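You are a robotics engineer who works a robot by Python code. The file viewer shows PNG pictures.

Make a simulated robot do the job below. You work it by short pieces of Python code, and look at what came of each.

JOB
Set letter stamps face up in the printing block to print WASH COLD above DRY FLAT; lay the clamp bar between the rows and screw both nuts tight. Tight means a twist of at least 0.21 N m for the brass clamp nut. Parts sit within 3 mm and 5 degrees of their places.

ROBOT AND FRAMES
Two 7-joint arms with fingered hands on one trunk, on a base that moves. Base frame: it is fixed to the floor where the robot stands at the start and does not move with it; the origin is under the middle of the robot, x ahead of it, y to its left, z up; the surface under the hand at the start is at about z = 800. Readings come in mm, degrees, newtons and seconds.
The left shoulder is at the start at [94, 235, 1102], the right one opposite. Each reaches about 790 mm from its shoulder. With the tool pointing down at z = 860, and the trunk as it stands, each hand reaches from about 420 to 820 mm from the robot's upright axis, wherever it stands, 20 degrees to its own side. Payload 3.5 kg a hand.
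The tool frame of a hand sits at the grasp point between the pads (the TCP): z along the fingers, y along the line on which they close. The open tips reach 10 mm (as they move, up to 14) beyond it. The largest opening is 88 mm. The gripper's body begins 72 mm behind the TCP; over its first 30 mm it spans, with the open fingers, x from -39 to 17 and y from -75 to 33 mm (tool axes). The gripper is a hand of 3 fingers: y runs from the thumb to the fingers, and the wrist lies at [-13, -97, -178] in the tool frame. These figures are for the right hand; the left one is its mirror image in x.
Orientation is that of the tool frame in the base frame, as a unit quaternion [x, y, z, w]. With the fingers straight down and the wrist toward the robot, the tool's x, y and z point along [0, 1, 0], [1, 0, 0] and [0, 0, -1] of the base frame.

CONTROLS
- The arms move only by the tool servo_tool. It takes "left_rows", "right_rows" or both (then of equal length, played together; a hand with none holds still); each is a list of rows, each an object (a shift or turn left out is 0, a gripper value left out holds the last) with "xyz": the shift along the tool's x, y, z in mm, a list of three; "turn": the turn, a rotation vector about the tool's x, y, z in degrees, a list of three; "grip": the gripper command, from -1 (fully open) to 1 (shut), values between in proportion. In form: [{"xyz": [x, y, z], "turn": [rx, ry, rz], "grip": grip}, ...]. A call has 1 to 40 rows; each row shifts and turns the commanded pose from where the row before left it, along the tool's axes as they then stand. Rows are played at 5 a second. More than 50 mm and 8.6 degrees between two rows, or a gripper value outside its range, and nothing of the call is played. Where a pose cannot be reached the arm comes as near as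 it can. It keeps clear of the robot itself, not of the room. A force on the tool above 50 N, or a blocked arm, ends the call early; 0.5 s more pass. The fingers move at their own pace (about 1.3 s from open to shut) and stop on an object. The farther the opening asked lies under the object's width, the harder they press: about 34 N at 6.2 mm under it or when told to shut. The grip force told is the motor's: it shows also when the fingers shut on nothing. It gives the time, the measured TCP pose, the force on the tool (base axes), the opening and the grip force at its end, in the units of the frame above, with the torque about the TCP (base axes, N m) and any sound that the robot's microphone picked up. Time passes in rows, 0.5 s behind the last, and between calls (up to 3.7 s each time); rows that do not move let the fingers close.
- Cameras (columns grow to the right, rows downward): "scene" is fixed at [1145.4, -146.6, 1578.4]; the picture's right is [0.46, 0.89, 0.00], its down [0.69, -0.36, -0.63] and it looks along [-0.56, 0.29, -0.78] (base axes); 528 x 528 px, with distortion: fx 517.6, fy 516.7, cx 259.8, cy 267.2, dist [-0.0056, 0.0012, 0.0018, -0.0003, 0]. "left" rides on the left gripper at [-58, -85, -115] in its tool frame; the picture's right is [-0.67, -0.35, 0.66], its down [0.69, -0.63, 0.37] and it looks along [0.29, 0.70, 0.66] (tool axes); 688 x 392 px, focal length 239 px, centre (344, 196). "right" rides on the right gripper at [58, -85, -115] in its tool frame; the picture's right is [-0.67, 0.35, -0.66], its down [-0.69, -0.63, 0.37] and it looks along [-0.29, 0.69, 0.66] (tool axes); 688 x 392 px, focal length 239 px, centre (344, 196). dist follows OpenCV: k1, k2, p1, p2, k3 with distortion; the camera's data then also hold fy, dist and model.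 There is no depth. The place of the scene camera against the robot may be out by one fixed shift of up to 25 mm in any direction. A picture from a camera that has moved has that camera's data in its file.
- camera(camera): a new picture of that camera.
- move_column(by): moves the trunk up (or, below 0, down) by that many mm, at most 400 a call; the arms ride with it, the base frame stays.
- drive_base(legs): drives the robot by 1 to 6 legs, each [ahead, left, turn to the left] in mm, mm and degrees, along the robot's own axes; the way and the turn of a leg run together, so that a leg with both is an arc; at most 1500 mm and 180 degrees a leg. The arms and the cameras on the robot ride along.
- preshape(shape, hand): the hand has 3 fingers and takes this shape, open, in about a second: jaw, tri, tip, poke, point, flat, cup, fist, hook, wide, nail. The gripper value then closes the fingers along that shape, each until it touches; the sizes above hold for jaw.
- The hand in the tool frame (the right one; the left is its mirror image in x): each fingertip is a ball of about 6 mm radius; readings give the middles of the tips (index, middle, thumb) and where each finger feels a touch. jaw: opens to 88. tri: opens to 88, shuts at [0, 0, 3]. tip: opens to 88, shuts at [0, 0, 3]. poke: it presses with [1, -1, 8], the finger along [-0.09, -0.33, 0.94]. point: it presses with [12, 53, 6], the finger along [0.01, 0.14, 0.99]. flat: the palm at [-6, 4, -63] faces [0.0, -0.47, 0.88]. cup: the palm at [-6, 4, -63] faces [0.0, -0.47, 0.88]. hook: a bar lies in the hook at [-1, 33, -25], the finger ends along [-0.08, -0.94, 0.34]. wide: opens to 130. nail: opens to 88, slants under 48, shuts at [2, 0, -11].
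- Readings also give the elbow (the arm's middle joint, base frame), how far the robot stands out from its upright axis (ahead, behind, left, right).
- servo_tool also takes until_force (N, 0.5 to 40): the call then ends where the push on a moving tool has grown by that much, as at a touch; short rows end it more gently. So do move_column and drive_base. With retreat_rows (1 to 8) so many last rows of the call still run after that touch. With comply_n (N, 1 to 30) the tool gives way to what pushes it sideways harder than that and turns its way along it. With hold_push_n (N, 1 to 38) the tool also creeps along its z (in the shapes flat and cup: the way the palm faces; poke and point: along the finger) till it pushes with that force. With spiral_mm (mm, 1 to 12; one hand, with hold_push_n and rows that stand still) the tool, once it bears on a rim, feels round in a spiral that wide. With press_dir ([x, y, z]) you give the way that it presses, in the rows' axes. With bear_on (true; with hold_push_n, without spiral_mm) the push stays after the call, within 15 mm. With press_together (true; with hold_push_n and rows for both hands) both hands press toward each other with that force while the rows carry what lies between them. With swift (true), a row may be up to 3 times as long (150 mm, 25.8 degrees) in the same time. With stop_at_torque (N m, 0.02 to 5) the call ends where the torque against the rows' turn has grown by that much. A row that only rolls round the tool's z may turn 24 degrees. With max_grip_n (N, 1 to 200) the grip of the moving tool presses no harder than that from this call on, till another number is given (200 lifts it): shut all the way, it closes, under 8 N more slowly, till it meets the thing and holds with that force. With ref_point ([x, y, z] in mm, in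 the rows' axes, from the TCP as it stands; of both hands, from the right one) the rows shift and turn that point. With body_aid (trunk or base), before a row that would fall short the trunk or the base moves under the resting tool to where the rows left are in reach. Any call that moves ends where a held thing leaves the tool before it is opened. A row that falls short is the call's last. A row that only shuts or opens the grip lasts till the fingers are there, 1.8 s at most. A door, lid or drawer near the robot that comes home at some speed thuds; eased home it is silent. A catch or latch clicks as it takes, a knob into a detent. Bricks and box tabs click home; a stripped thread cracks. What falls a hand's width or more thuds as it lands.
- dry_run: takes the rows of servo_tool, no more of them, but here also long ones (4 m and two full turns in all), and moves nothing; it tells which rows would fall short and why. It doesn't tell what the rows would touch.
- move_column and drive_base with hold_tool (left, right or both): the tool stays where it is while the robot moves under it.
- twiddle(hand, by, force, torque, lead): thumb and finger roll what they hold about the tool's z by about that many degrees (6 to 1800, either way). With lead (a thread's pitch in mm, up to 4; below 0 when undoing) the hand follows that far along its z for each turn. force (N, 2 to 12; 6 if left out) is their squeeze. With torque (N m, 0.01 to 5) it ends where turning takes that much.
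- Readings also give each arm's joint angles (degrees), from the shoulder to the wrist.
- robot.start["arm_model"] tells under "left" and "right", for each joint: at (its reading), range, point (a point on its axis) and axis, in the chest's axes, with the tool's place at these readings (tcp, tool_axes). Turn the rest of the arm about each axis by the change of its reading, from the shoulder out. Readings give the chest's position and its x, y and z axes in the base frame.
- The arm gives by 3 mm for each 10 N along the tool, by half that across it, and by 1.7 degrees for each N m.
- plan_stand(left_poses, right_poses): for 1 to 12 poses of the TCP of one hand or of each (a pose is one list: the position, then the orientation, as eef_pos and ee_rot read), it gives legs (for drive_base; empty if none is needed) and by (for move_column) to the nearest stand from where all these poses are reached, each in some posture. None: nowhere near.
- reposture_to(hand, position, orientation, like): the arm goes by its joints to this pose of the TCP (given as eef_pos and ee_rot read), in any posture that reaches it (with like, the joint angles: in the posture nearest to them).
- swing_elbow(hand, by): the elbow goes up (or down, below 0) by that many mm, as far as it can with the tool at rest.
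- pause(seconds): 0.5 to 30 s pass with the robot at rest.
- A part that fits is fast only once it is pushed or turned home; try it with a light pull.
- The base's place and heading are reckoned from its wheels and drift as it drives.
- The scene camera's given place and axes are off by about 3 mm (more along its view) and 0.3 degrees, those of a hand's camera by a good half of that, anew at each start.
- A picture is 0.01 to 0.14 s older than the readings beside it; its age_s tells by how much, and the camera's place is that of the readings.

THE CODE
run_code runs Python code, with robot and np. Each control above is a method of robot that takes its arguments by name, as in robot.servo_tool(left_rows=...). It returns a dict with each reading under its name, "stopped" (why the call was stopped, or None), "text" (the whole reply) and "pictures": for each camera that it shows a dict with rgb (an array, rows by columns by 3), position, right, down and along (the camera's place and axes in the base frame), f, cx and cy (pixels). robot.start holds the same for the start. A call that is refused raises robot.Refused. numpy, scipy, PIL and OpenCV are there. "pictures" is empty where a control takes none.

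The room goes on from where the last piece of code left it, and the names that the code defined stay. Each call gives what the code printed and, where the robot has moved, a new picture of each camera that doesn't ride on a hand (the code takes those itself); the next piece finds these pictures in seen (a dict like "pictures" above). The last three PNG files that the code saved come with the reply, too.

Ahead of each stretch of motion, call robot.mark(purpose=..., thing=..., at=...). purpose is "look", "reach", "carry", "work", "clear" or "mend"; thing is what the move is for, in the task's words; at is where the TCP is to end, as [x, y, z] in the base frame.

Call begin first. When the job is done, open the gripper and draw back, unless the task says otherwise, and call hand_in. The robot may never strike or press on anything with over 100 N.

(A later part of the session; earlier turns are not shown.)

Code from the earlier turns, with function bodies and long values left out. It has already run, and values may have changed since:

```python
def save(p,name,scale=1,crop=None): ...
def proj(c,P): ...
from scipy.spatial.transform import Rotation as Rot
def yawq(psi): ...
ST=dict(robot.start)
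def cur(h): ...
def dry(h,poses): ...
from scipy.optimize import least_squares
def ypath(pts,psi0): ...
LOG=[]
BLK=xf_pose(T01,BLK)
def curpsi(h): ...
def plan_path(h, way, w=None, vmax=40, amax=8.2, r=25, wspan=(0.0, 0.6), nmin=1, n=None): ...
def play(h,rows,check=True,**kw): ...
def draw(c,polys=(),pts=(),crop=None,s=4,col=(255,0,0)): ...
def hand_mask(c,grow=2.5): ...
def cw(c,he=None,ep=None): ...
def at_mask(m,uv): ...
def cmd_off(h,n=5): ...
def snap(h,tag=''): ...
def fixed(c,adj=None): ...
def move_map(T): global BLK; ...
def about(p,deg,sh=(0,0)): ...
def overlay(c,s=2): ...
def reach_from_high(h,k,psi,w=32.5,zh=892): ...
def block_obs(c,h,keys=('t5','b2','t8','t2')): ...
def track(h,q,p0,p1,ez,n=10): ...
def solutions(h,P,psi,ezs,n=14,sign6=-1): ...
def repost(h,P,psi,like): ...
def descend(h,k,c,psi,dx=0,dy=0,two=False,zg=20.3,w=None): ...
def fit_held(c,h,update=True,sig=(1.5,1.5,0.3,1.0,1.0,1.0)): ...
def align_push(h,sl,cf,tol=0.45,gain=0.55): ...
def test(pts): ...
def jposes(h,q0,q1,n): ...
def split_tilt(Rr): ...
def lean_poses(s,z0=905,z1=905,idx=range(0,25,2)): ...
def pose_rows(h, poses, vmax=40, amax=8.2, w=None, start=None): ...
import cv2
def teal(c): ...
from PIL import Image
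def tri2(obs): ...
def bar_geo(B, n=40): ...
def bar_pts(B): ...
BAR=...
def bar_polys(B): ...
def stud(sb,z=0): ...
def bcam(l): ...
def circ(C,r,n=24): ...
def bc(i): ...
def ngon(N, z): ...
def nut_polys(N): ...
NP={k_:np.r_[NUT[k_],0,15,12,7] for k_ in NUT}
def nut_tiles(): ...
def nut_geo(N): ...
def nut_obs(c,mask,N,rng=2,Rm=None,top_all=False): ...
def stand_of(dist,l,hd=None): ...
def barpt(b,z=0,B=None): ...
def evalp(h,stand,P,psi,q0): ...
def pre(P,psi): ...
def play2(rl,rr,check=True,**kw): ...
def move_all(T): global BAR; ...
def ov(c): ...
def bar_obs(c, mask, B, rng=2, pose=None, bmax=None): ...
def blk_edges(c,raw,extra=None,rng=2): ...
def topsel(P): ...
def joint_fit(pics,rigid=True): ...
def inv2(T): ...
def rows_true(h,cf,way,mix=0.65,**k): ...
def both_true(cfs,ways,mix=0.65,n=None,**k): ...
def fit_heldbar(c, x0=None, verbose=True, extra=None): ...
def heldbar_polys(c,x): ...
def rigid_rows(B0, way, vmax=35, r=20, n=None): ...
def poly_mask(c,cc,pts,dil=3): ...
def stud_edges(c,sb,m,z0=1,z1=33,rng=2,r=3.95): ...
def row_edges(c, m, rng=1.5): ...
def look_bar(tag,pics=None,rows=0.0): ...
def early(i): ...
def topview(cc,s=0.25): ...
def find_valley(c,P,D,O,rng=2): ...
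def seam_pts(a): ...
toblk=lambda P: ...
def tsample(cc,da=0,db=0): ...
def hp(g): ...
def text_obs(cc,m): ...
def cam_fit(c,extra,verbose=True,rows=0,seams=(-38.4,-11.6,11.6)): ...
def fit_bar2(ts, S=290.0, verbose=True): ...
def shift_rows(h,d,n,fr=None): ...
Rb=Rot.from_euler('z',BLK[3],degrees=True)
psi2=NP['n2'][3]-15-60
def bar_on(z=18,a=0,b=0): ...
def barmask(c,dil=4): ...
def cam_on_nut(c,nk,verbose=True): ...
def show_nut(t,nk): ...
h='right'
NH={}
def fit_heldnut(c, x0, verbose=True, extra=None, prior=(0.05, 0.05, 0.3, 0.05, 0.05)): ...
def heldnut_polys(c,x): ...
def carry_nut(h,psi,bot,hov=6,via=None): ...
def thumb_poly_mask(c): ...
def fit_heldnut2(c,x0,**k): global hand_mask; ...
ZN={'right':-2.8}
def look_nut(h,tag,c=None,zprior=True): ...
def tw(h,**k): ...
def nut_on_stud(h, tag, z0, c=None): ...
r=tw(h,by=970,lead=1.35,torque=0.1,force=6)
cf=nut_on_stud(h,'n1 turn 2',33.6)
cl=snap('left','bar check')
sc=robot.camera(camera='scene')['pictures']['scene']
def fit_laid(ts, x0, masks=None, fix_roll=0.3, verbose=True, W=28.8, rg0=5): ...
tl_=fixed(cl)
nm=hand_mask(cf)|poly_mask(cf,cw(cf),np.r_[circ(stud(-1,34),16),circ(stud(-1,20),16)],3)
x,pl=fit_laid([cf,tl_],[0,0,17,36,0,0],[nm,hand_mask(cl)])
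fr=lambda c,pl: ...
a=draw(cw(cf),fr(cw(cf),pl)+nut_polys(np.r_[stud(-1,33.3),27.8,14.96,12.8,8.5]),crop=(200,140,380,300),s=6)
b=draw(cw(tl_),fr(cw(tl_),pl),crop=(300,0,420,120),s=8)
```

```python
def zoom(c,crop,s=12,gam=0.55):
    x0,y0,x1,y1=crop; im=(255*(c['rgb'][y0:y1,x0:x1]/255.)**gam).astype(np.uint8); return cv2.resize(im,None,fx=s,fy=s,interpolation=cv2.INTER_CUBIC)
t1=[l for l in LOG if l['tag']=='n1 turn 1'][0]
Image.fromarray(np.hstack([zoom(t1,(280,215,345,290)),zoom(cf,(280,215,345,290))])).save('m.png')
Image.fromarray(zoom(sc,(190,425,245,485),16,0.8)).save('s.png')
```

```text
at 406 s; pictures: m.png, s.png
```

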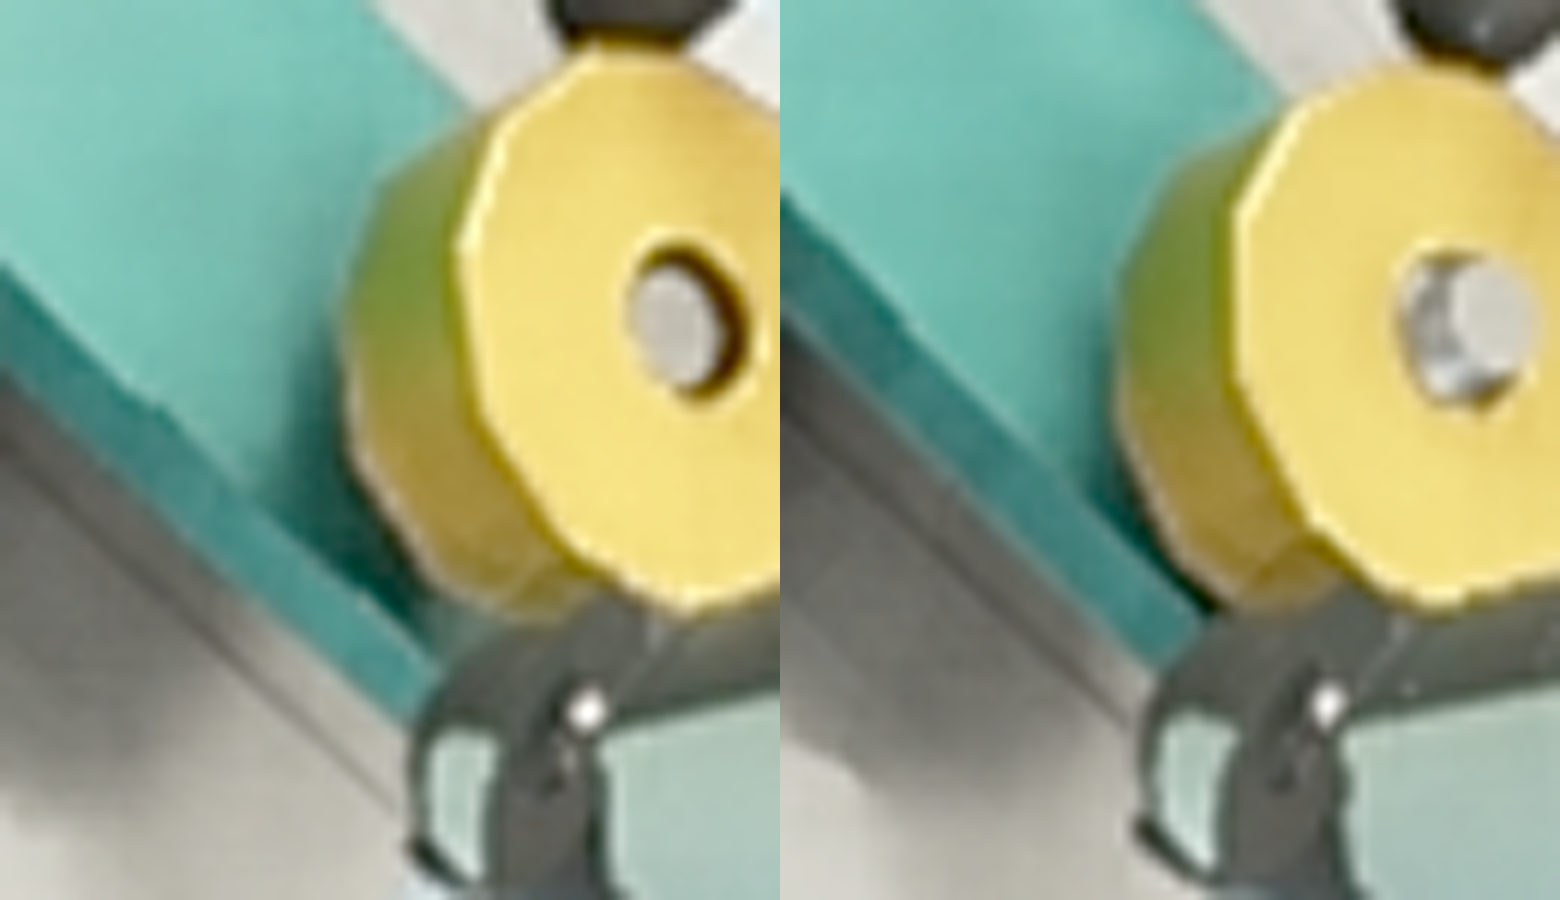

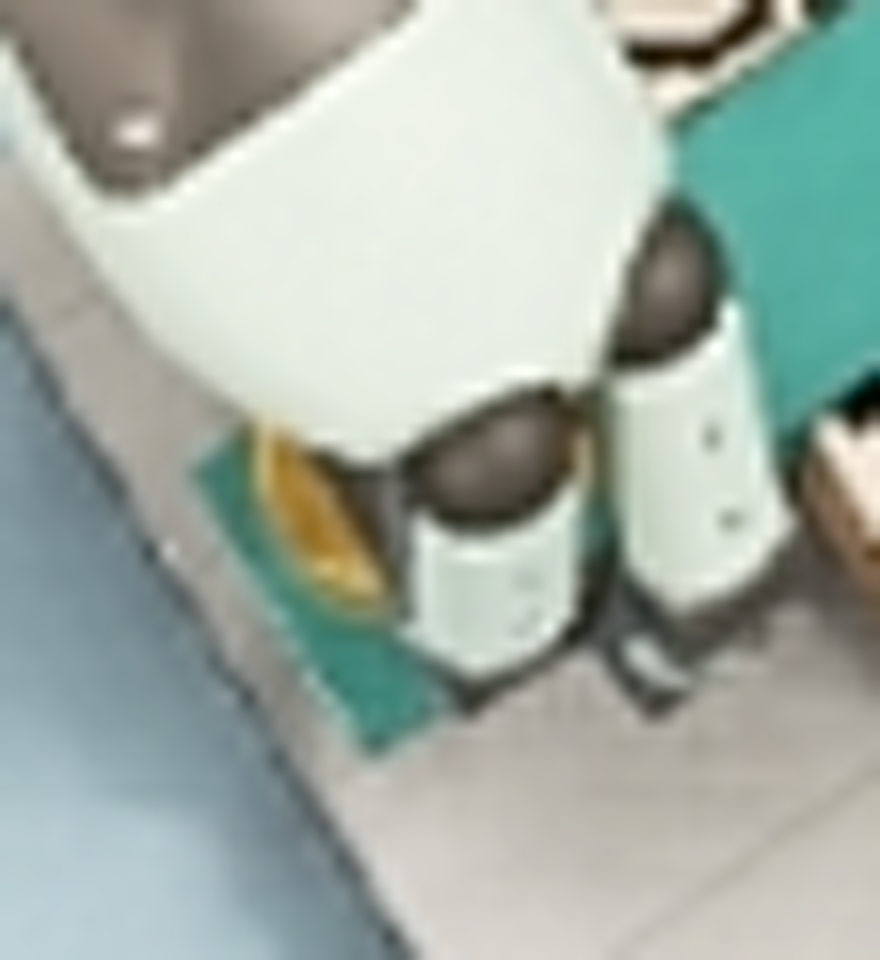

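```python
robot.mark(purpose='mend',thing='clamp bar',at=[float(v) for v in stud(-1,32.5)])
play(h,shift_rows(h,Rb.apply([-0.3,-0.6,1.4]),1),check=False)
r=tw(h,by=-110,lead=-1.7,force=6)
cf=nut_on_stud(h,'n1 back',33.8); cl=snap('left','bar check')
def bar_state(cf,cl,x0):
    cam_fit(cl,poly_mask(cl,cw(cl),np.concatenate(bar_polys(bar_on(18))[:2]+bar_polys(bar_on(38))[:2]),3),seams=(),verbose=False)
    nm=hand_mask(cf)|poly_mask(cf,cw(cf),np.r_[circ(stud(-1,35),16),circ(stud(-1,20),16)],3)
    return fit_laid([cf,fixed(cl)],x0,[nm,hand_mask(cl)])
for z in (19,28,37): bar_state(cf,cl,[0,0,19-(z-19)/9,z,0,0])
Image.fromarray(zoom(cl,(300,0,420,130),7,0.9)).save('l.png')
```

```text
right t 406.7 stop None pos [881.  -76.1 852.7] psi 10.14 tilt [0.56 0.13] F [0.2, -0.1, -0.2] w 31.6 gf 0.1 q [ 87  36 -68  52  78 -63  55] elb [ 548 -271 1056]
   | right joints allow a turn about the tool's z of: [50.0, -40.0]
right t 433.8 stop None pos [882.1 -76.9 854.7] psi 19.47 tilt [0.55 0.18] F [-0.5, 0.7, -0.1] w 30.3 gf 0.0 q [ 84  35 -60  50  80 -62  39] elb [ 541 -274 1047]
   | left_mean force: [-0.1, 0.23, 0.04] | right_mean force: [0.15, -0.3, -0.11] | fingers rolled: -110.0 | strokes: 3
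   torque [0.04, -0.02, -0.03] tips [[-0.1, 22.4, 4.1], [-6.9, -3.7, -40.5], [0.0, -22.7, 2.6]]
right adj [-0.18  0.04 -0.15  0.02 -0.02 -0.03] sd [0.13 0.16 0.11] n [42, 23] text [-0.02  0.05] rms 0.07
   nut top (a,b,z) [-0.03 -0.06 33.41] phase 24.6 n 22 rms 0.09 in tool [-0.72 -0.14 -0.61] tcp [-0.04  0.67 32.8 ] cmd-true [ 0.45 -0.6  -0.05]
a r/l [-18.2    0.02] top z r/l [45.71 15.54] b -0.00 roll 6.0 n [14, 18] mad 0.23
a r/l [-0.05 -0.23] top z r/l [17.14 33.82] b -0.08 roll 0.1 n [27, 61] mad 0.09
a r/l [-0.05 -0.22] top z r/l [17.14 33.82] b -0.08 roll 0.1 n [27, 60] mad 0.09
at 434 s; pictures: scene, r.png, l.png
```

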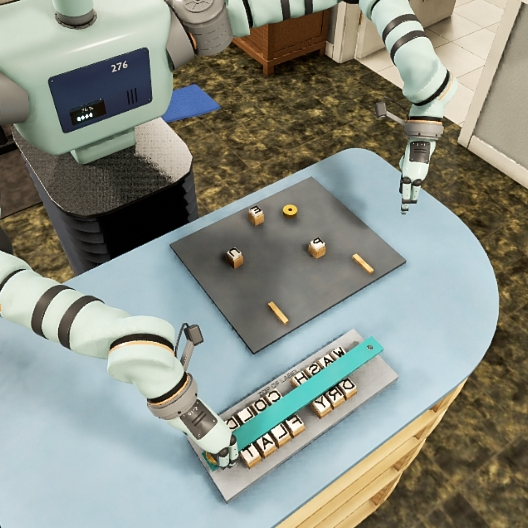

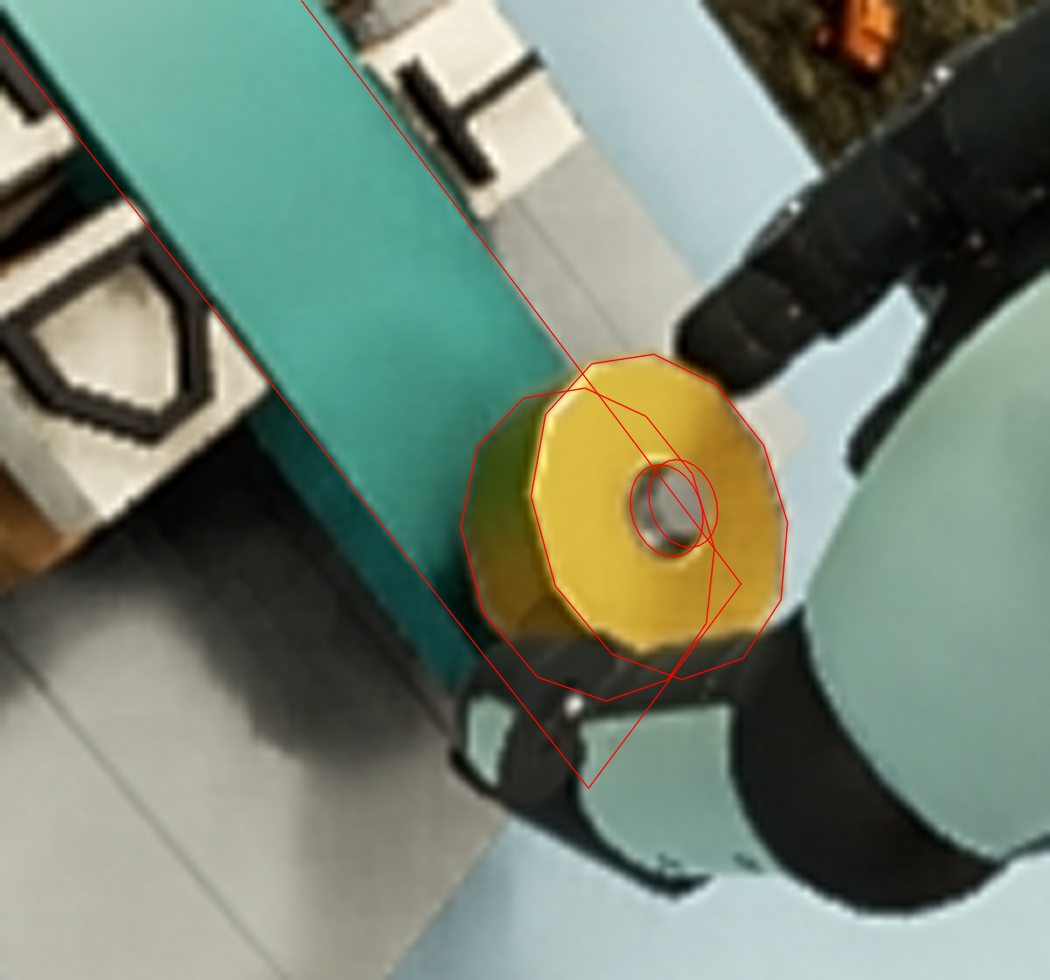

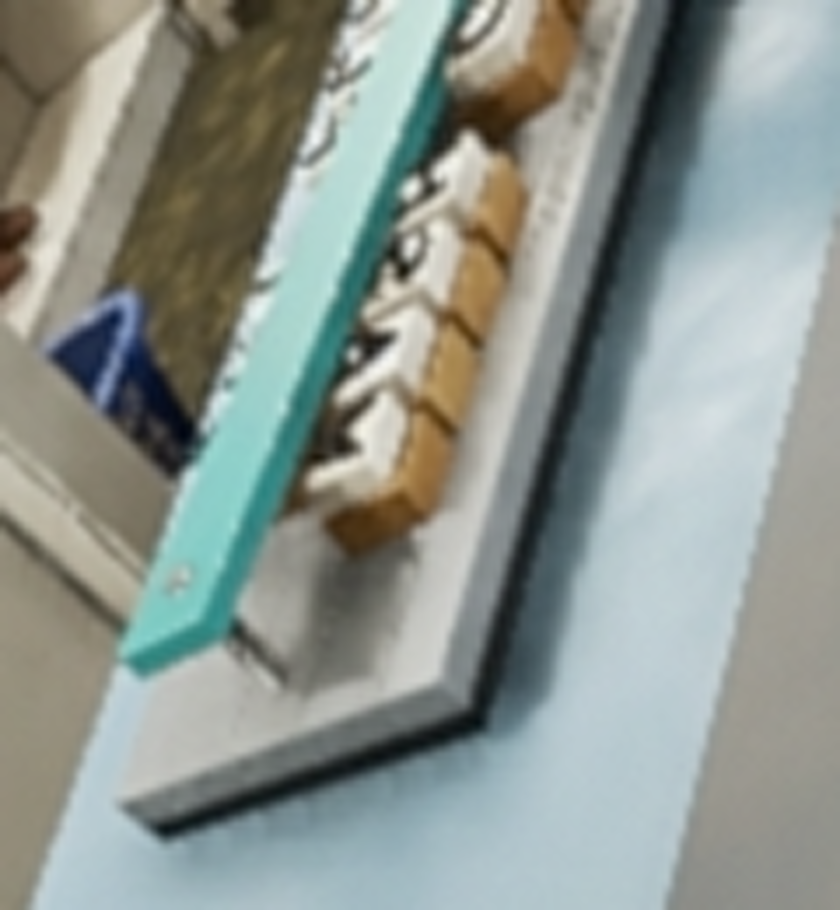

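```python
r=tw(h,by=-300,force=6)
cf=nut_on_stud(h,'n1 back 2',34.8); cl=snap('left','bar check')
for z in (19,25): bar_state(cf,cl,[0,0,19-(z-19)/9,z,0,0])
Image.fromarray(zoom(cl,(300,0,420,130),7,0.9)).save('l.png')
```

```text
right t 460.2 stop None pos [882.1 -77.  854.7] psi 19.47 tilt [0.55 0.18] F [-0.2, 0.0, 0.1] w 33.2 gf 0.1 q [ 84  35 -60  50  80 -62  39] elb [ 541 -274 1047]
   | left_mean force: [0.17, 0.04, 0.05] | right_mean force: [0.68, 0.53, 0.04] | fingers rolled: -300.0 | strokes: 12
   torque [-0.01, 0.02, 0.02] tips [[-1.3, 22.2, 3.5], [-6.9, -1.9, -43.4], [1.7, -23.5, 2.0]]
right adj [-0.22 -0.05 -0.15  0.02 -0.04 -0.03] sd [0.19 0.18 0.14] n [46, 23] text [-0.02  0.06] rms 0.10
   nut top (a,b,z) [-0.01  0.01 34.93] phase 15.2 n 24 rms 0.10 in tool [-0.56 -0.05 -2.09] tcp [-0.05  0.57 32.84] cmd-true [ 0.26 -0.75 -0.46]
a r/l [-0.09 -0.98] top z r/l [18.88 19.87] b -0.05 roll -0.2 n [22, 37] mad 0.09
a r/l [-0.09 -0.99] top z r/l [18.88 19.86] b -0.05 roll -0.2 n [22, 37] mad 0.09
at 460 s; pictures: scene, r.png, l.png
```

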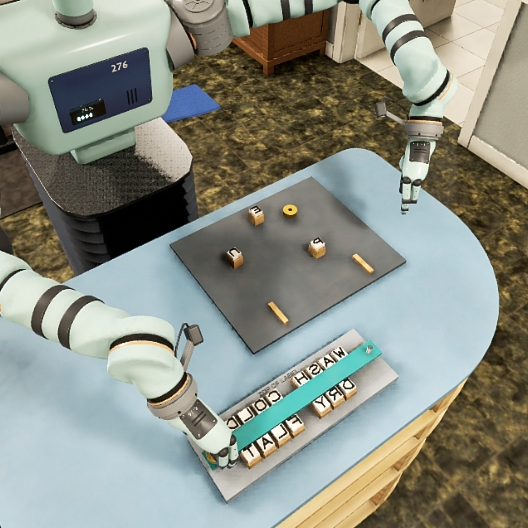

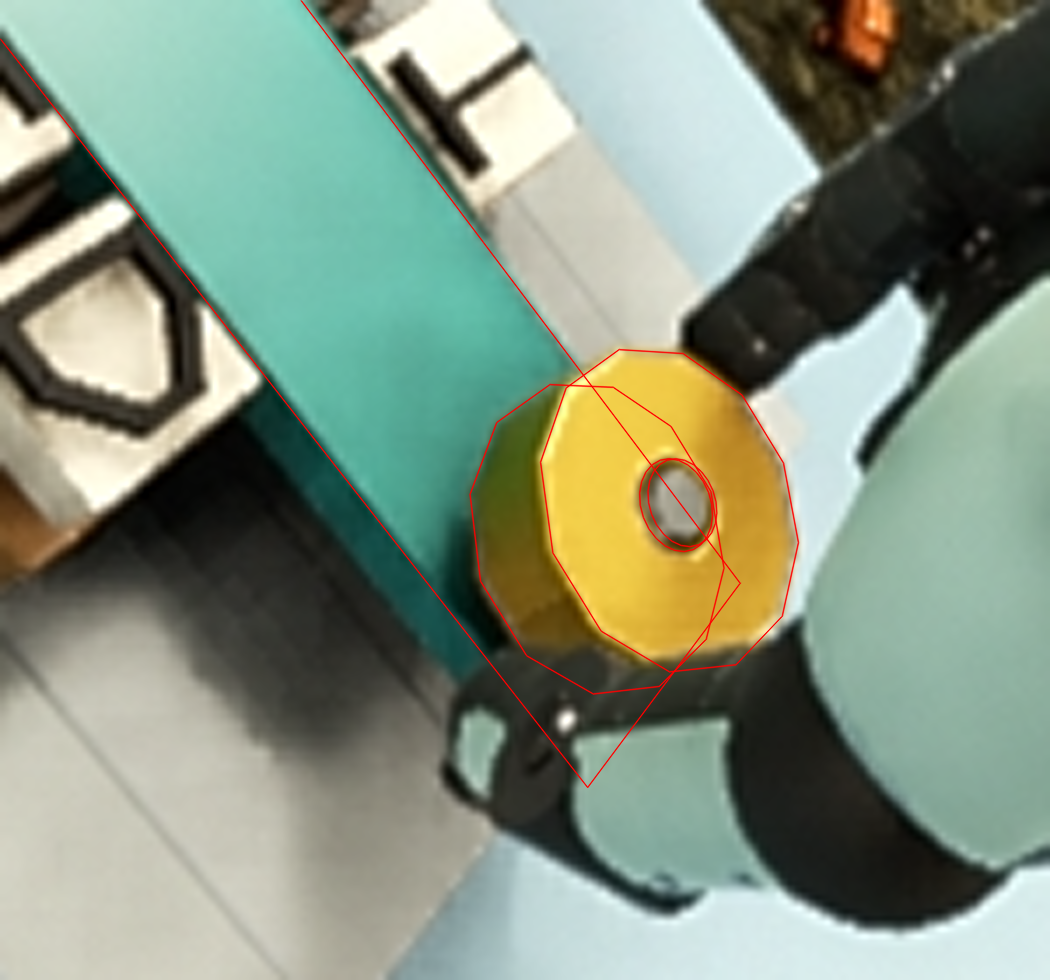

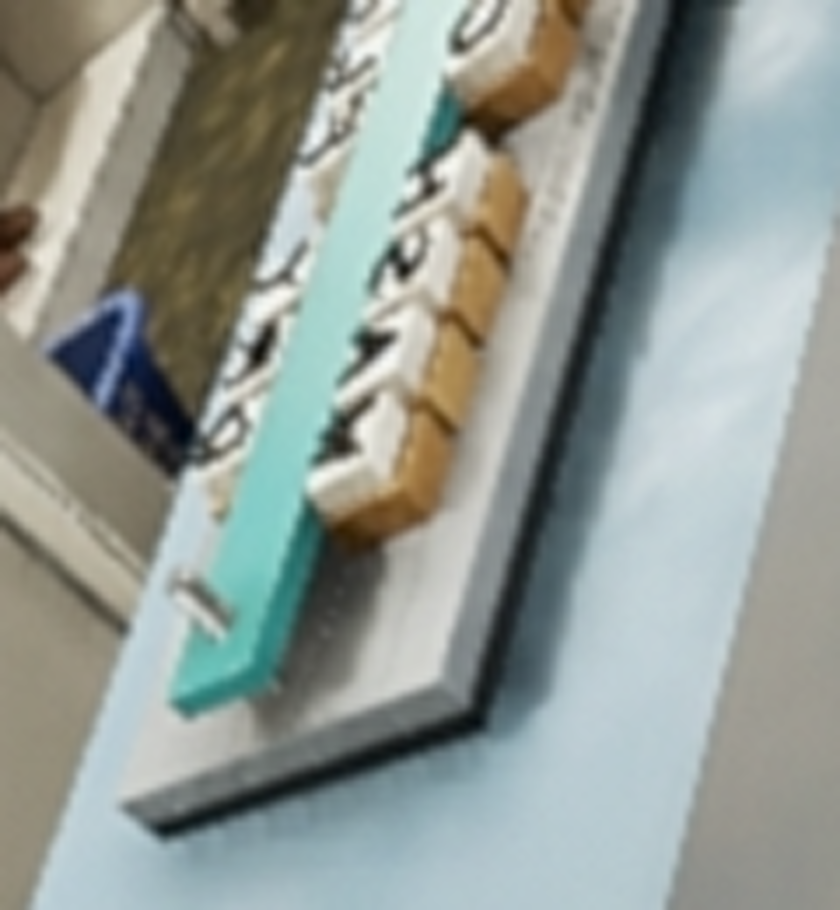

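```python
h='left'; n2=NP['n2'][:2]; P,R=cur(h)
for ps in (psi2,psi2-30):
    pts=[((*n2,885),ps),((*n2,821),ps),((*n2,885),ps),((*stud(1)[:2],890),5),((*stud(1)[:2],850),5)]
    print(ps,dry(h,ypath(pts,curpsi(h)))['text'].split('\n')[0])
off=cmd_off(h); robot.mark(purpose='reach',thing='brass clamp nut',at=[float(n2[0]),float(n2[1]),822.])
rows=plan_path(h,[(n2[0]+20,n2[1]+22,900,psi2),(n2[0]-off[0],n2[1]-off[1],880,psi2)],r=20)
play(h,rows)
cl=snap(h,'n2 hover'); cf2=cam_on_nut(cl,'n2'); save(draw(cw(cf2),nut_polys(NP['n2']),crop=(228,150,508,350),s=5),'l.png')
```

```text
-51.93707299147019 every row is in reach
-81.93707299147019 every row is in reach
left t 462.3 stop None pos [488.9 268.1 879.2] psi -51.72 tilt [0.18 0.18] F [1.2, -0.5, -0.4] w 43.0 gf 0.0 q [ 87 102 -90 136 104 -35  -1] elb [ 231  519 1170]
   | left joints allow a turn about the tool's z of: [250.0, 0.0]
adj [0.31 2.07 0.23] n 36 rms 0.11 nut top in tool [-0.36 -0.11 55.47] cmd-true [-0.29  0.2  -0.61]
at 462 s; pictures: scene, l.png
```

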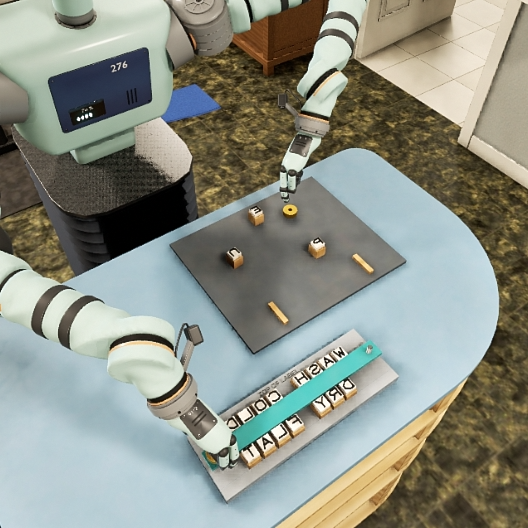

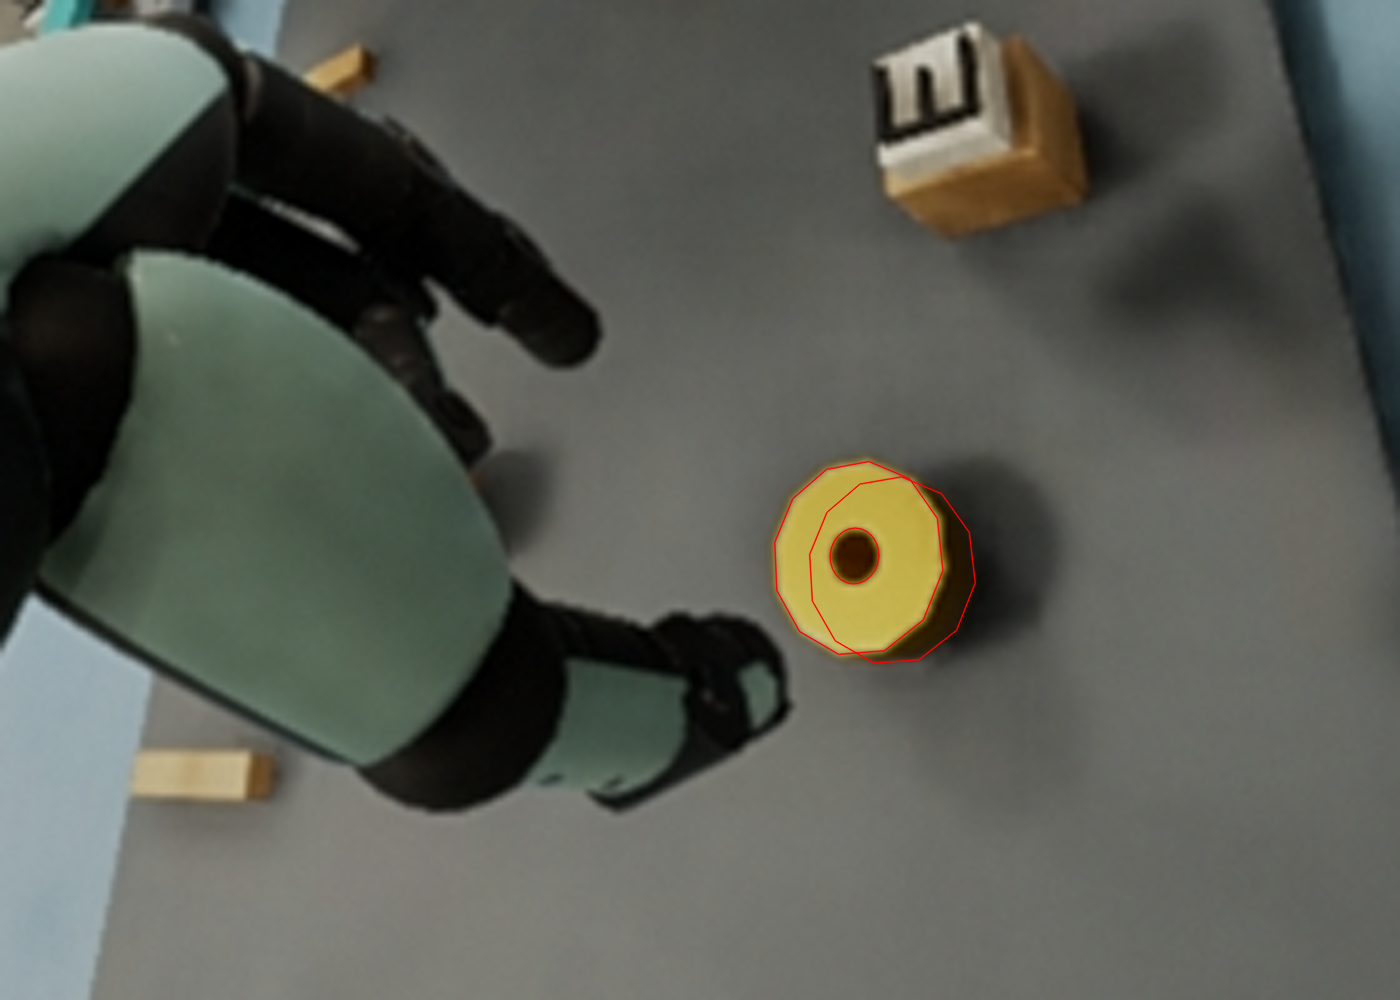

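```python
g=NP['n2'][:2]-yawq(psi2).apply([0.5,0.1,0])[:2]
play(h,rows_true(h,cf2,[np.r_[g,845,psi2],np.r_[g,821.8,psi2]],vmax=20,r=10))
cl=snap(h,'n2 open'); cf2=cam_on_nut(cl,'n2'); show_nut(cf2,'n2'); print(ST['left_fingertips'])
```

```text
left t 463.8 stop None pos [487.8 268.5 820.9] psi -51.83 tilt [-0.29 -0.22] F [0.5, 0.4, -0.4] w 43.0 gf 0.1 q [ 85  96 -99 133  90 -26   1] elb [ 254  519 1154]
   | left joints allow a turn about the tool's z of: [0.0, 0.0]
adj [-0.61  1.6  -0.41] n 30 rms 0.10 nut top in tool [-0.19 -0.7  -2.9 ] cmd-true [-1.28  0.03  0.51]
[[0.7, 27.6, 2.5], [6.3, -2.9, -40.2], [0.1, -27.9, 2.5]]
at 464 s; pictures: scene, r.png
```

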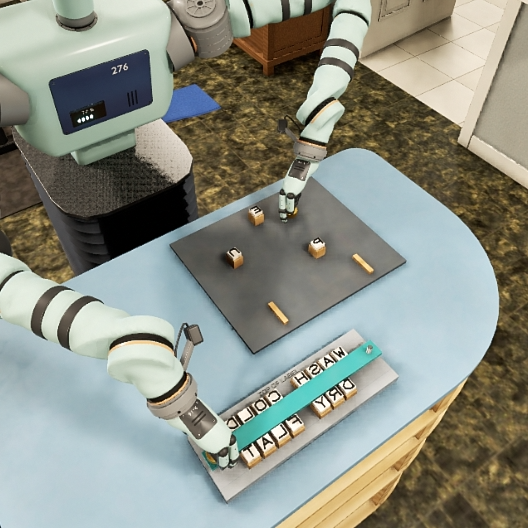

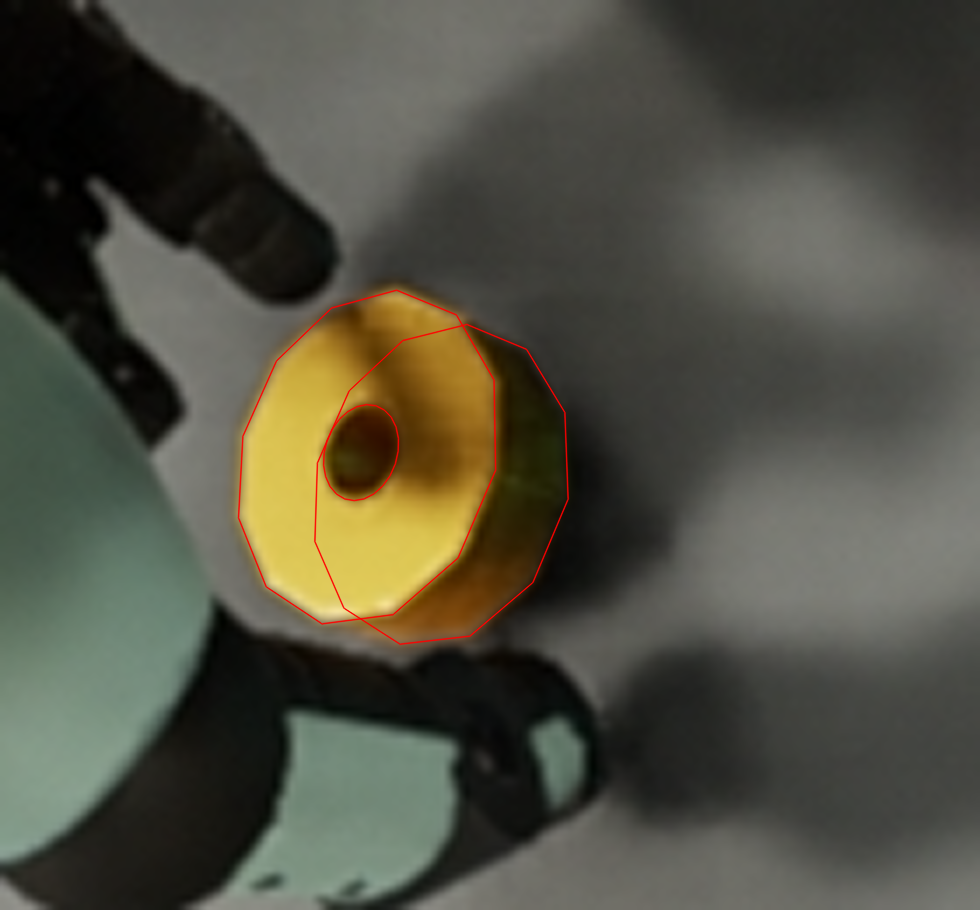

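```python
play(h,[{'grip':1}],check=False,max_grip_n=12); print(ST['left_fingertips'])
cl=snap(h,'n2 shut'); ZN[h]=-2.9; NH[h],bot,pts=fit_heldnut2(cl,[0,-0.3,-2.9,0,0,15],prior=(0.05,0.05,1.2,0.05,0.05))
save(draw(cw(cl),heldnut_polys(cl,NH[h]),pts=pts,crop=(300,180,440,310),s=7),'l.png')
if ST['left_gripper_force']>8 and 20<ST['left_width']<30:
    carry_nut(h,4,bot,hov=10)
    cf2=look_nut(h,'n2 over stud')
```

```text
left t 465.1 stop None pos [487.8 269.1 821.2] psi -51.83 tilt [-0.29 -0.22] F [0.7, 0.0, 0.5] w 28.0 gf 11.8 q [ 85  96 -99 133  90 -26   1] elb [ 256  517 1151]
   | left_mean force: [-0.14, -0.19, 0.05] | left_touch: [[-0.8, 15.4, 2.9], -, [-0.8, -14.6, 1.8]] | right_mean force: [0.16, -0.08, 0.03] | left joints allow a turn about the tool's z of: [0.0, 0.0]
[[-0.2, 18.4, 2.7], [7.9, -2.8, -40.9], [0.4, -19.2, 1.7]]
nut top in tool [-0.55  0.29 -2.88] tilt [-0.1 -0.2] phase 14.4 bottom [-0.59  0.32  9.42] sd [0.07 0.1  0.1  0.49 0.68 1.56] n 33 rms 0.10
left t 469.0 stop None pos [842.1 211.  877.6] psi 3.65 tilt [ 0.08 -0.08] F [-0.4, 0.4, -0.8] w 25.1 gf 12.1 q [ 99  38 -91  54  93 -55  58] elb [ 478  322 1117]
   | left_touch: [[1.4, 15.4, 3.7], -, [0.7, -15.4, 2.2]] | left joints allow a turn about the tool's z of: [40.0, -50.0]
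nut top in tool [-0.63 -0.37 -2.87] tilt [0.6 1.7] phase 17.4 bottom [-0.27 -0.5   9.42] sd [0.08 0.1  0.1  0.52 0.75 1.57] n 36 rms 0.21
left adj [-0.13  1.48  0.29 -0.01  0.    0.05] sd [0.09 0.14 0.11] n [46, 24] text [ 0.03 -0.02] rms 0.07
   nut bottom - stud top (a,b,z) [-2.4   0.54 11.42] top [-2.35  0.2  59.51] tcp [-1.93  0.8  56.64] cmd-true [ 1.09 -1.41  0.06]
at 469 s; pictures: scene, l.png, r.png
```

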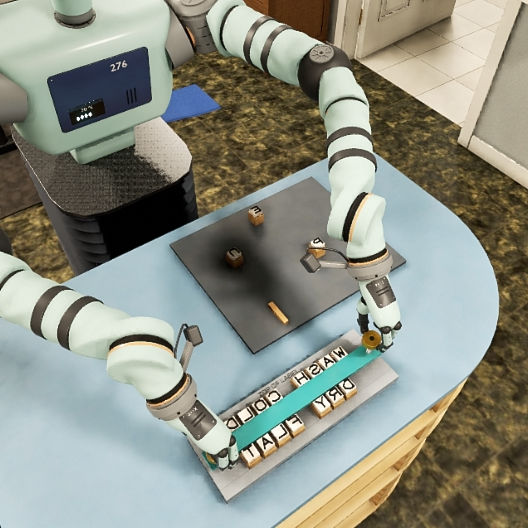

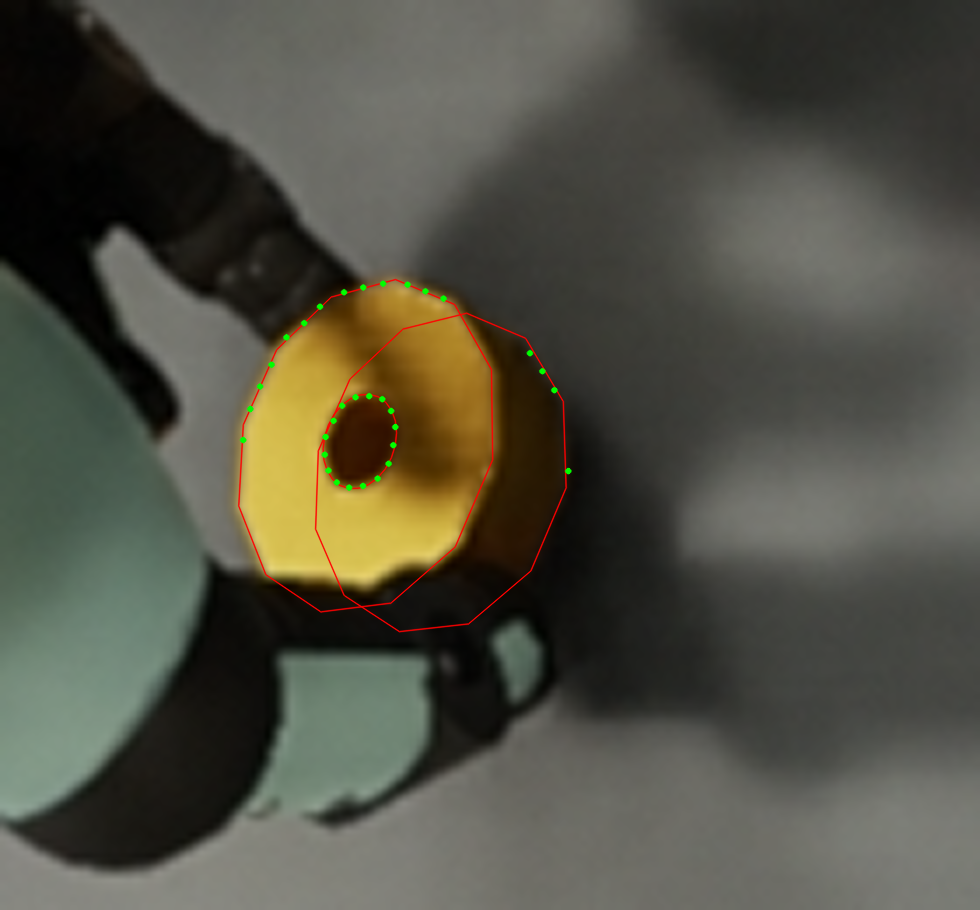

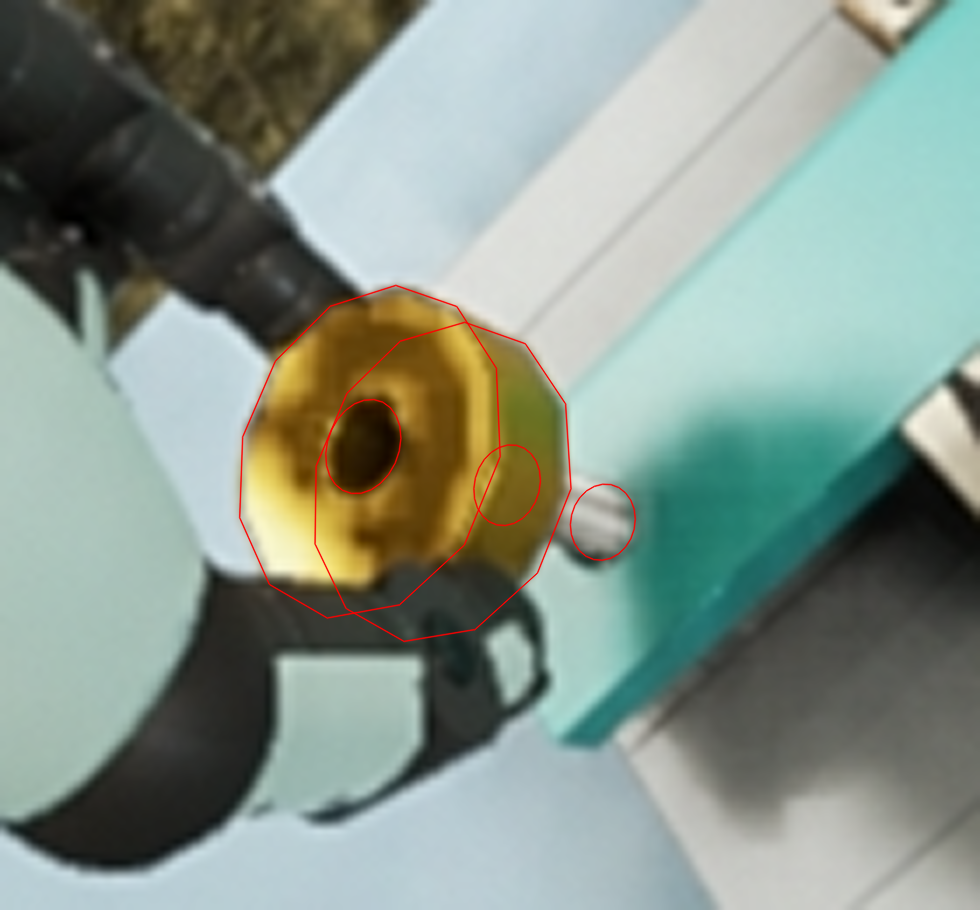

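```python
def nutmask(t,sb,z1,z0=20): return hand_mask(t)|poly_mask(t,cw(t),np.r_[circ(stud(sb,z1),17),circ(stud(sb,z0),17)],3)
fit_laid([cf,cf2],[0,0,19,19,0,0],[nutmask(cf,-1,36),nutmask(cf2,1,60,44)])
fit_laid([fixed(l) for l in LOG if l['tag']=='bar laid'],[0,0,19,19,0,0])
d=-Rb.apply(cf2['err']-[0,0,4.8])-0.5*(cf2['cmd']-cf2['tcp'])*[1,1,0.6]; print(d)
play(h,shift_rows(h,d,2),check=False)
cf2=look_nut(h,'n2 at stud')
```

```text
a r/l [-0.09 -1.43] top z r/l [18.7  21.18] b -0.00 roll -0.3 n [20, 38] mad 0.08
a r/l [-0.07 -2.06] top z r/l [19.36 22.4 ] b 0.03 roll 0.3 n [38, 38] mad 0.08
[ 1.90777885  0.4711075  -6.63389055]
left t 469.9 stop None pos [844.5 212.  872. ] psi 3.65 tilt [ 0.08 -0.08] F [-0.2, -0.1, -1.0] w 25.1 gf 12.2 q [ 99  36 -91  52  93 -54  57] elb [ 480  318 1108]
   | left_touch: [[-0.2, 14.8, 2.8], -, [0.1, -15.4, 1.8]] | left joints allow a turn about the tool's z of: [40.0, -40.0]
nut top in tool [-0.32 -0.28 -2.85] tilt [0.6 2.4] phase 17.7 bottom [ 0.19 -0.42  9.43] sd [0.08 0.1  0.1  0.56 0.76 1.42] n 35 rms 0.21
left adj [ 0.1   1.74  0.33  0.    0.01 -0.05] sd [0.09 0.13 0.12] n [50, 23] text [ 0.14 -0.1 ] rms 0.10
   nut bottom - stud top (a,b,z) [0.3  1.16 5.63] top [ 0.37  0.65 53.72] tcp [ 0.68  0.94 50.86] cmd-true [ 0.53 -1.38 -0.78]
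at 470 s; pictures: scene, r.png
```

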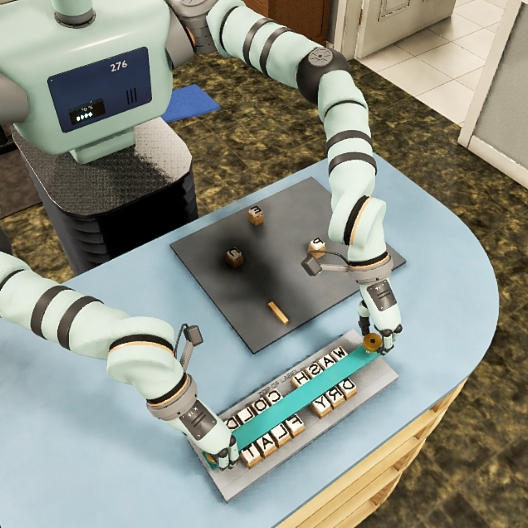

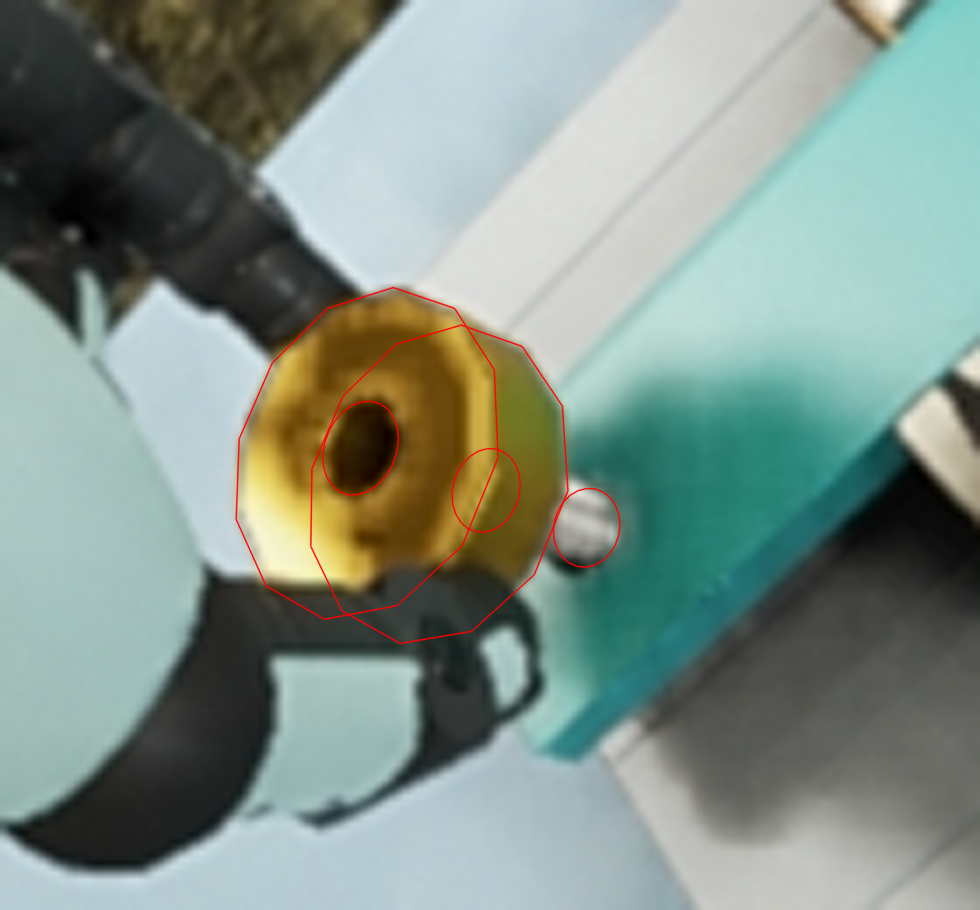

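```python
play(h,shift_rows(h,Rb.apply([-0.45,-0.25,0]),1)+[{}]*17,check=False,hold_push_n=2.5)
cf2=look_nut(h,'n2 on stud'); print(ST['left_torque'])
```

```text
left t 473.6 stop None pos [844.4 209.3 857.9] psi 3.49 tilt [ 0.25 -0.07] F [0.4, 0.1, 2.0] w 24.8 gf 11.8 q [ 97  36 -91  51  91 -53  57] elb [ 478  317 1104]
   | left_mean force: [-0.12, -0.05, -0.21] | left_touch: [[0.3, 14.5, 2.7], -, [-0.2, -14.5, 2.0]] | right_mean force: [-0.11, 0.1, 0.11] | left joints allow a turn about the tool's z of: [40.0, -40.0]
nut top in tool [-0.65 -0.38 -2.9 ] tilt [-0.3  0.3] phase 17.7 bottom [-0.6  -0.31  9.4 ] sd [0.08 0.1  0.1  0.61 0.8  1.5 ] n 35 rms 0.20
left adj [-0.01  1.45  1.41 -0.02 -0.01  0.06] sd [0.09 0.15 0.12] n [41, 23] text [ 0.07 -0.07] rms 0.12
   nut bottom - stud top (a,b,z) [ 0.02 -0.04 -8.28] top [-0.1  -0.06 39.82] tcp [ 0.34  0.56 36.92] cmd-true [ 0.02 -1.12 -1.83]
[-0.02, -0.02, -0.03]
at 474 s; pictures: scene, r.png
```

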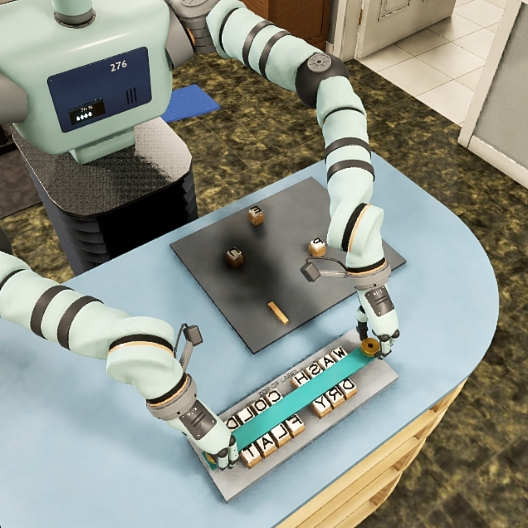

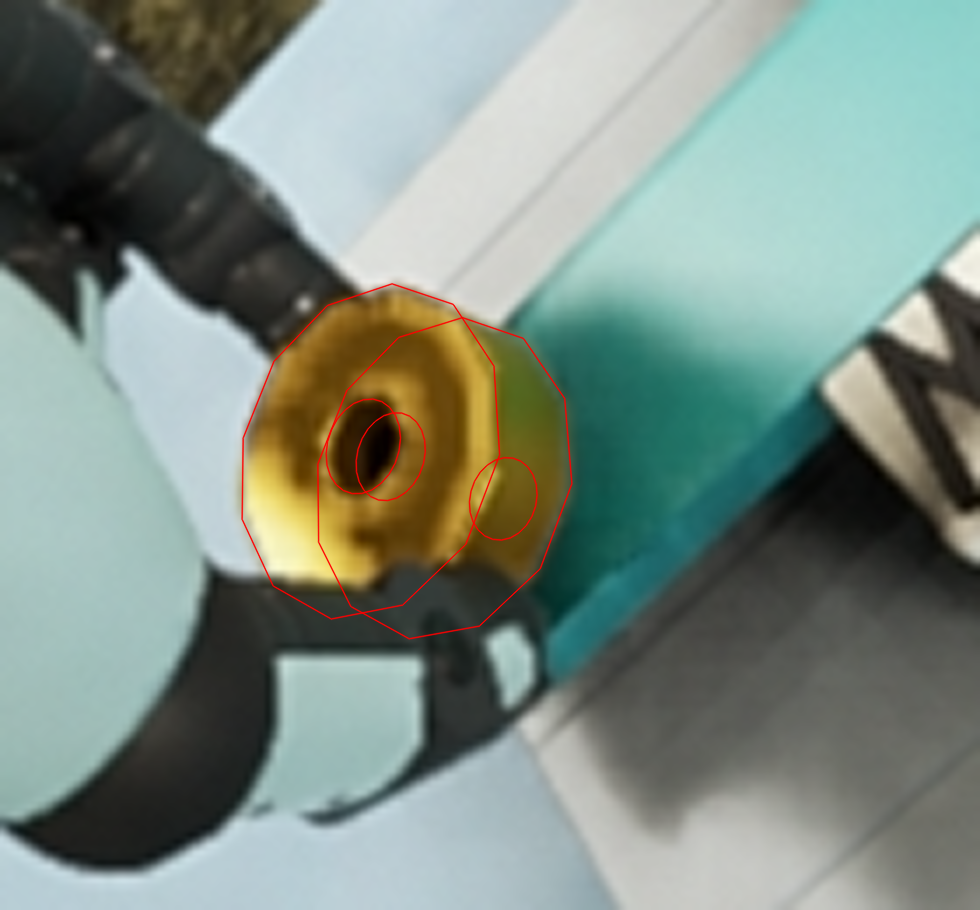

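```python
robot.mark(purpose='work',thing='brass clamp nut',at=[float(v) for v in stud(1,32)])
r=tw(h,by=930,lead=1.45,torque=0.08,force=6)
cf2=nut_on_stud(h,'n2 turn 1',35.5)
```

```text
left t 531.0 stop None pos [844.6 210.7 853.1] psi 3.56 tilt [ 0.17 -0.16] F [0.4, 0.7, 0.5] w 31.8 gf 0.2 q [ 97  35 -91  50  91 -53  57] elb [ 482  315 1101]
   | fingers rolled: 930.0 | strokes: 29
   torque [-0.02, 0.02, -0.02] tips [[-0.3, 22.4, 3.3], [6.8, -1.8, -43.0], [1.0, -23.0, 2.1]]
left adj [ 0.06  1.97  1.46  0.   -0.01 -0.  ] sd [0.08 0.11 0.1 ] n [32, 23] text [ 0.04 -0.03] rms 0.06
   nut top (a,b,z) [-0.04  0.03 34.89] phase 1.8 n 22 rms 0.09 in tool [-0.51 -0.44 -2.81] tcp [ 0.44  0.5  32.09] cmd-true [-0.15 -0.88 -0.38]
at 531 s; pictures: scene, r.png
```

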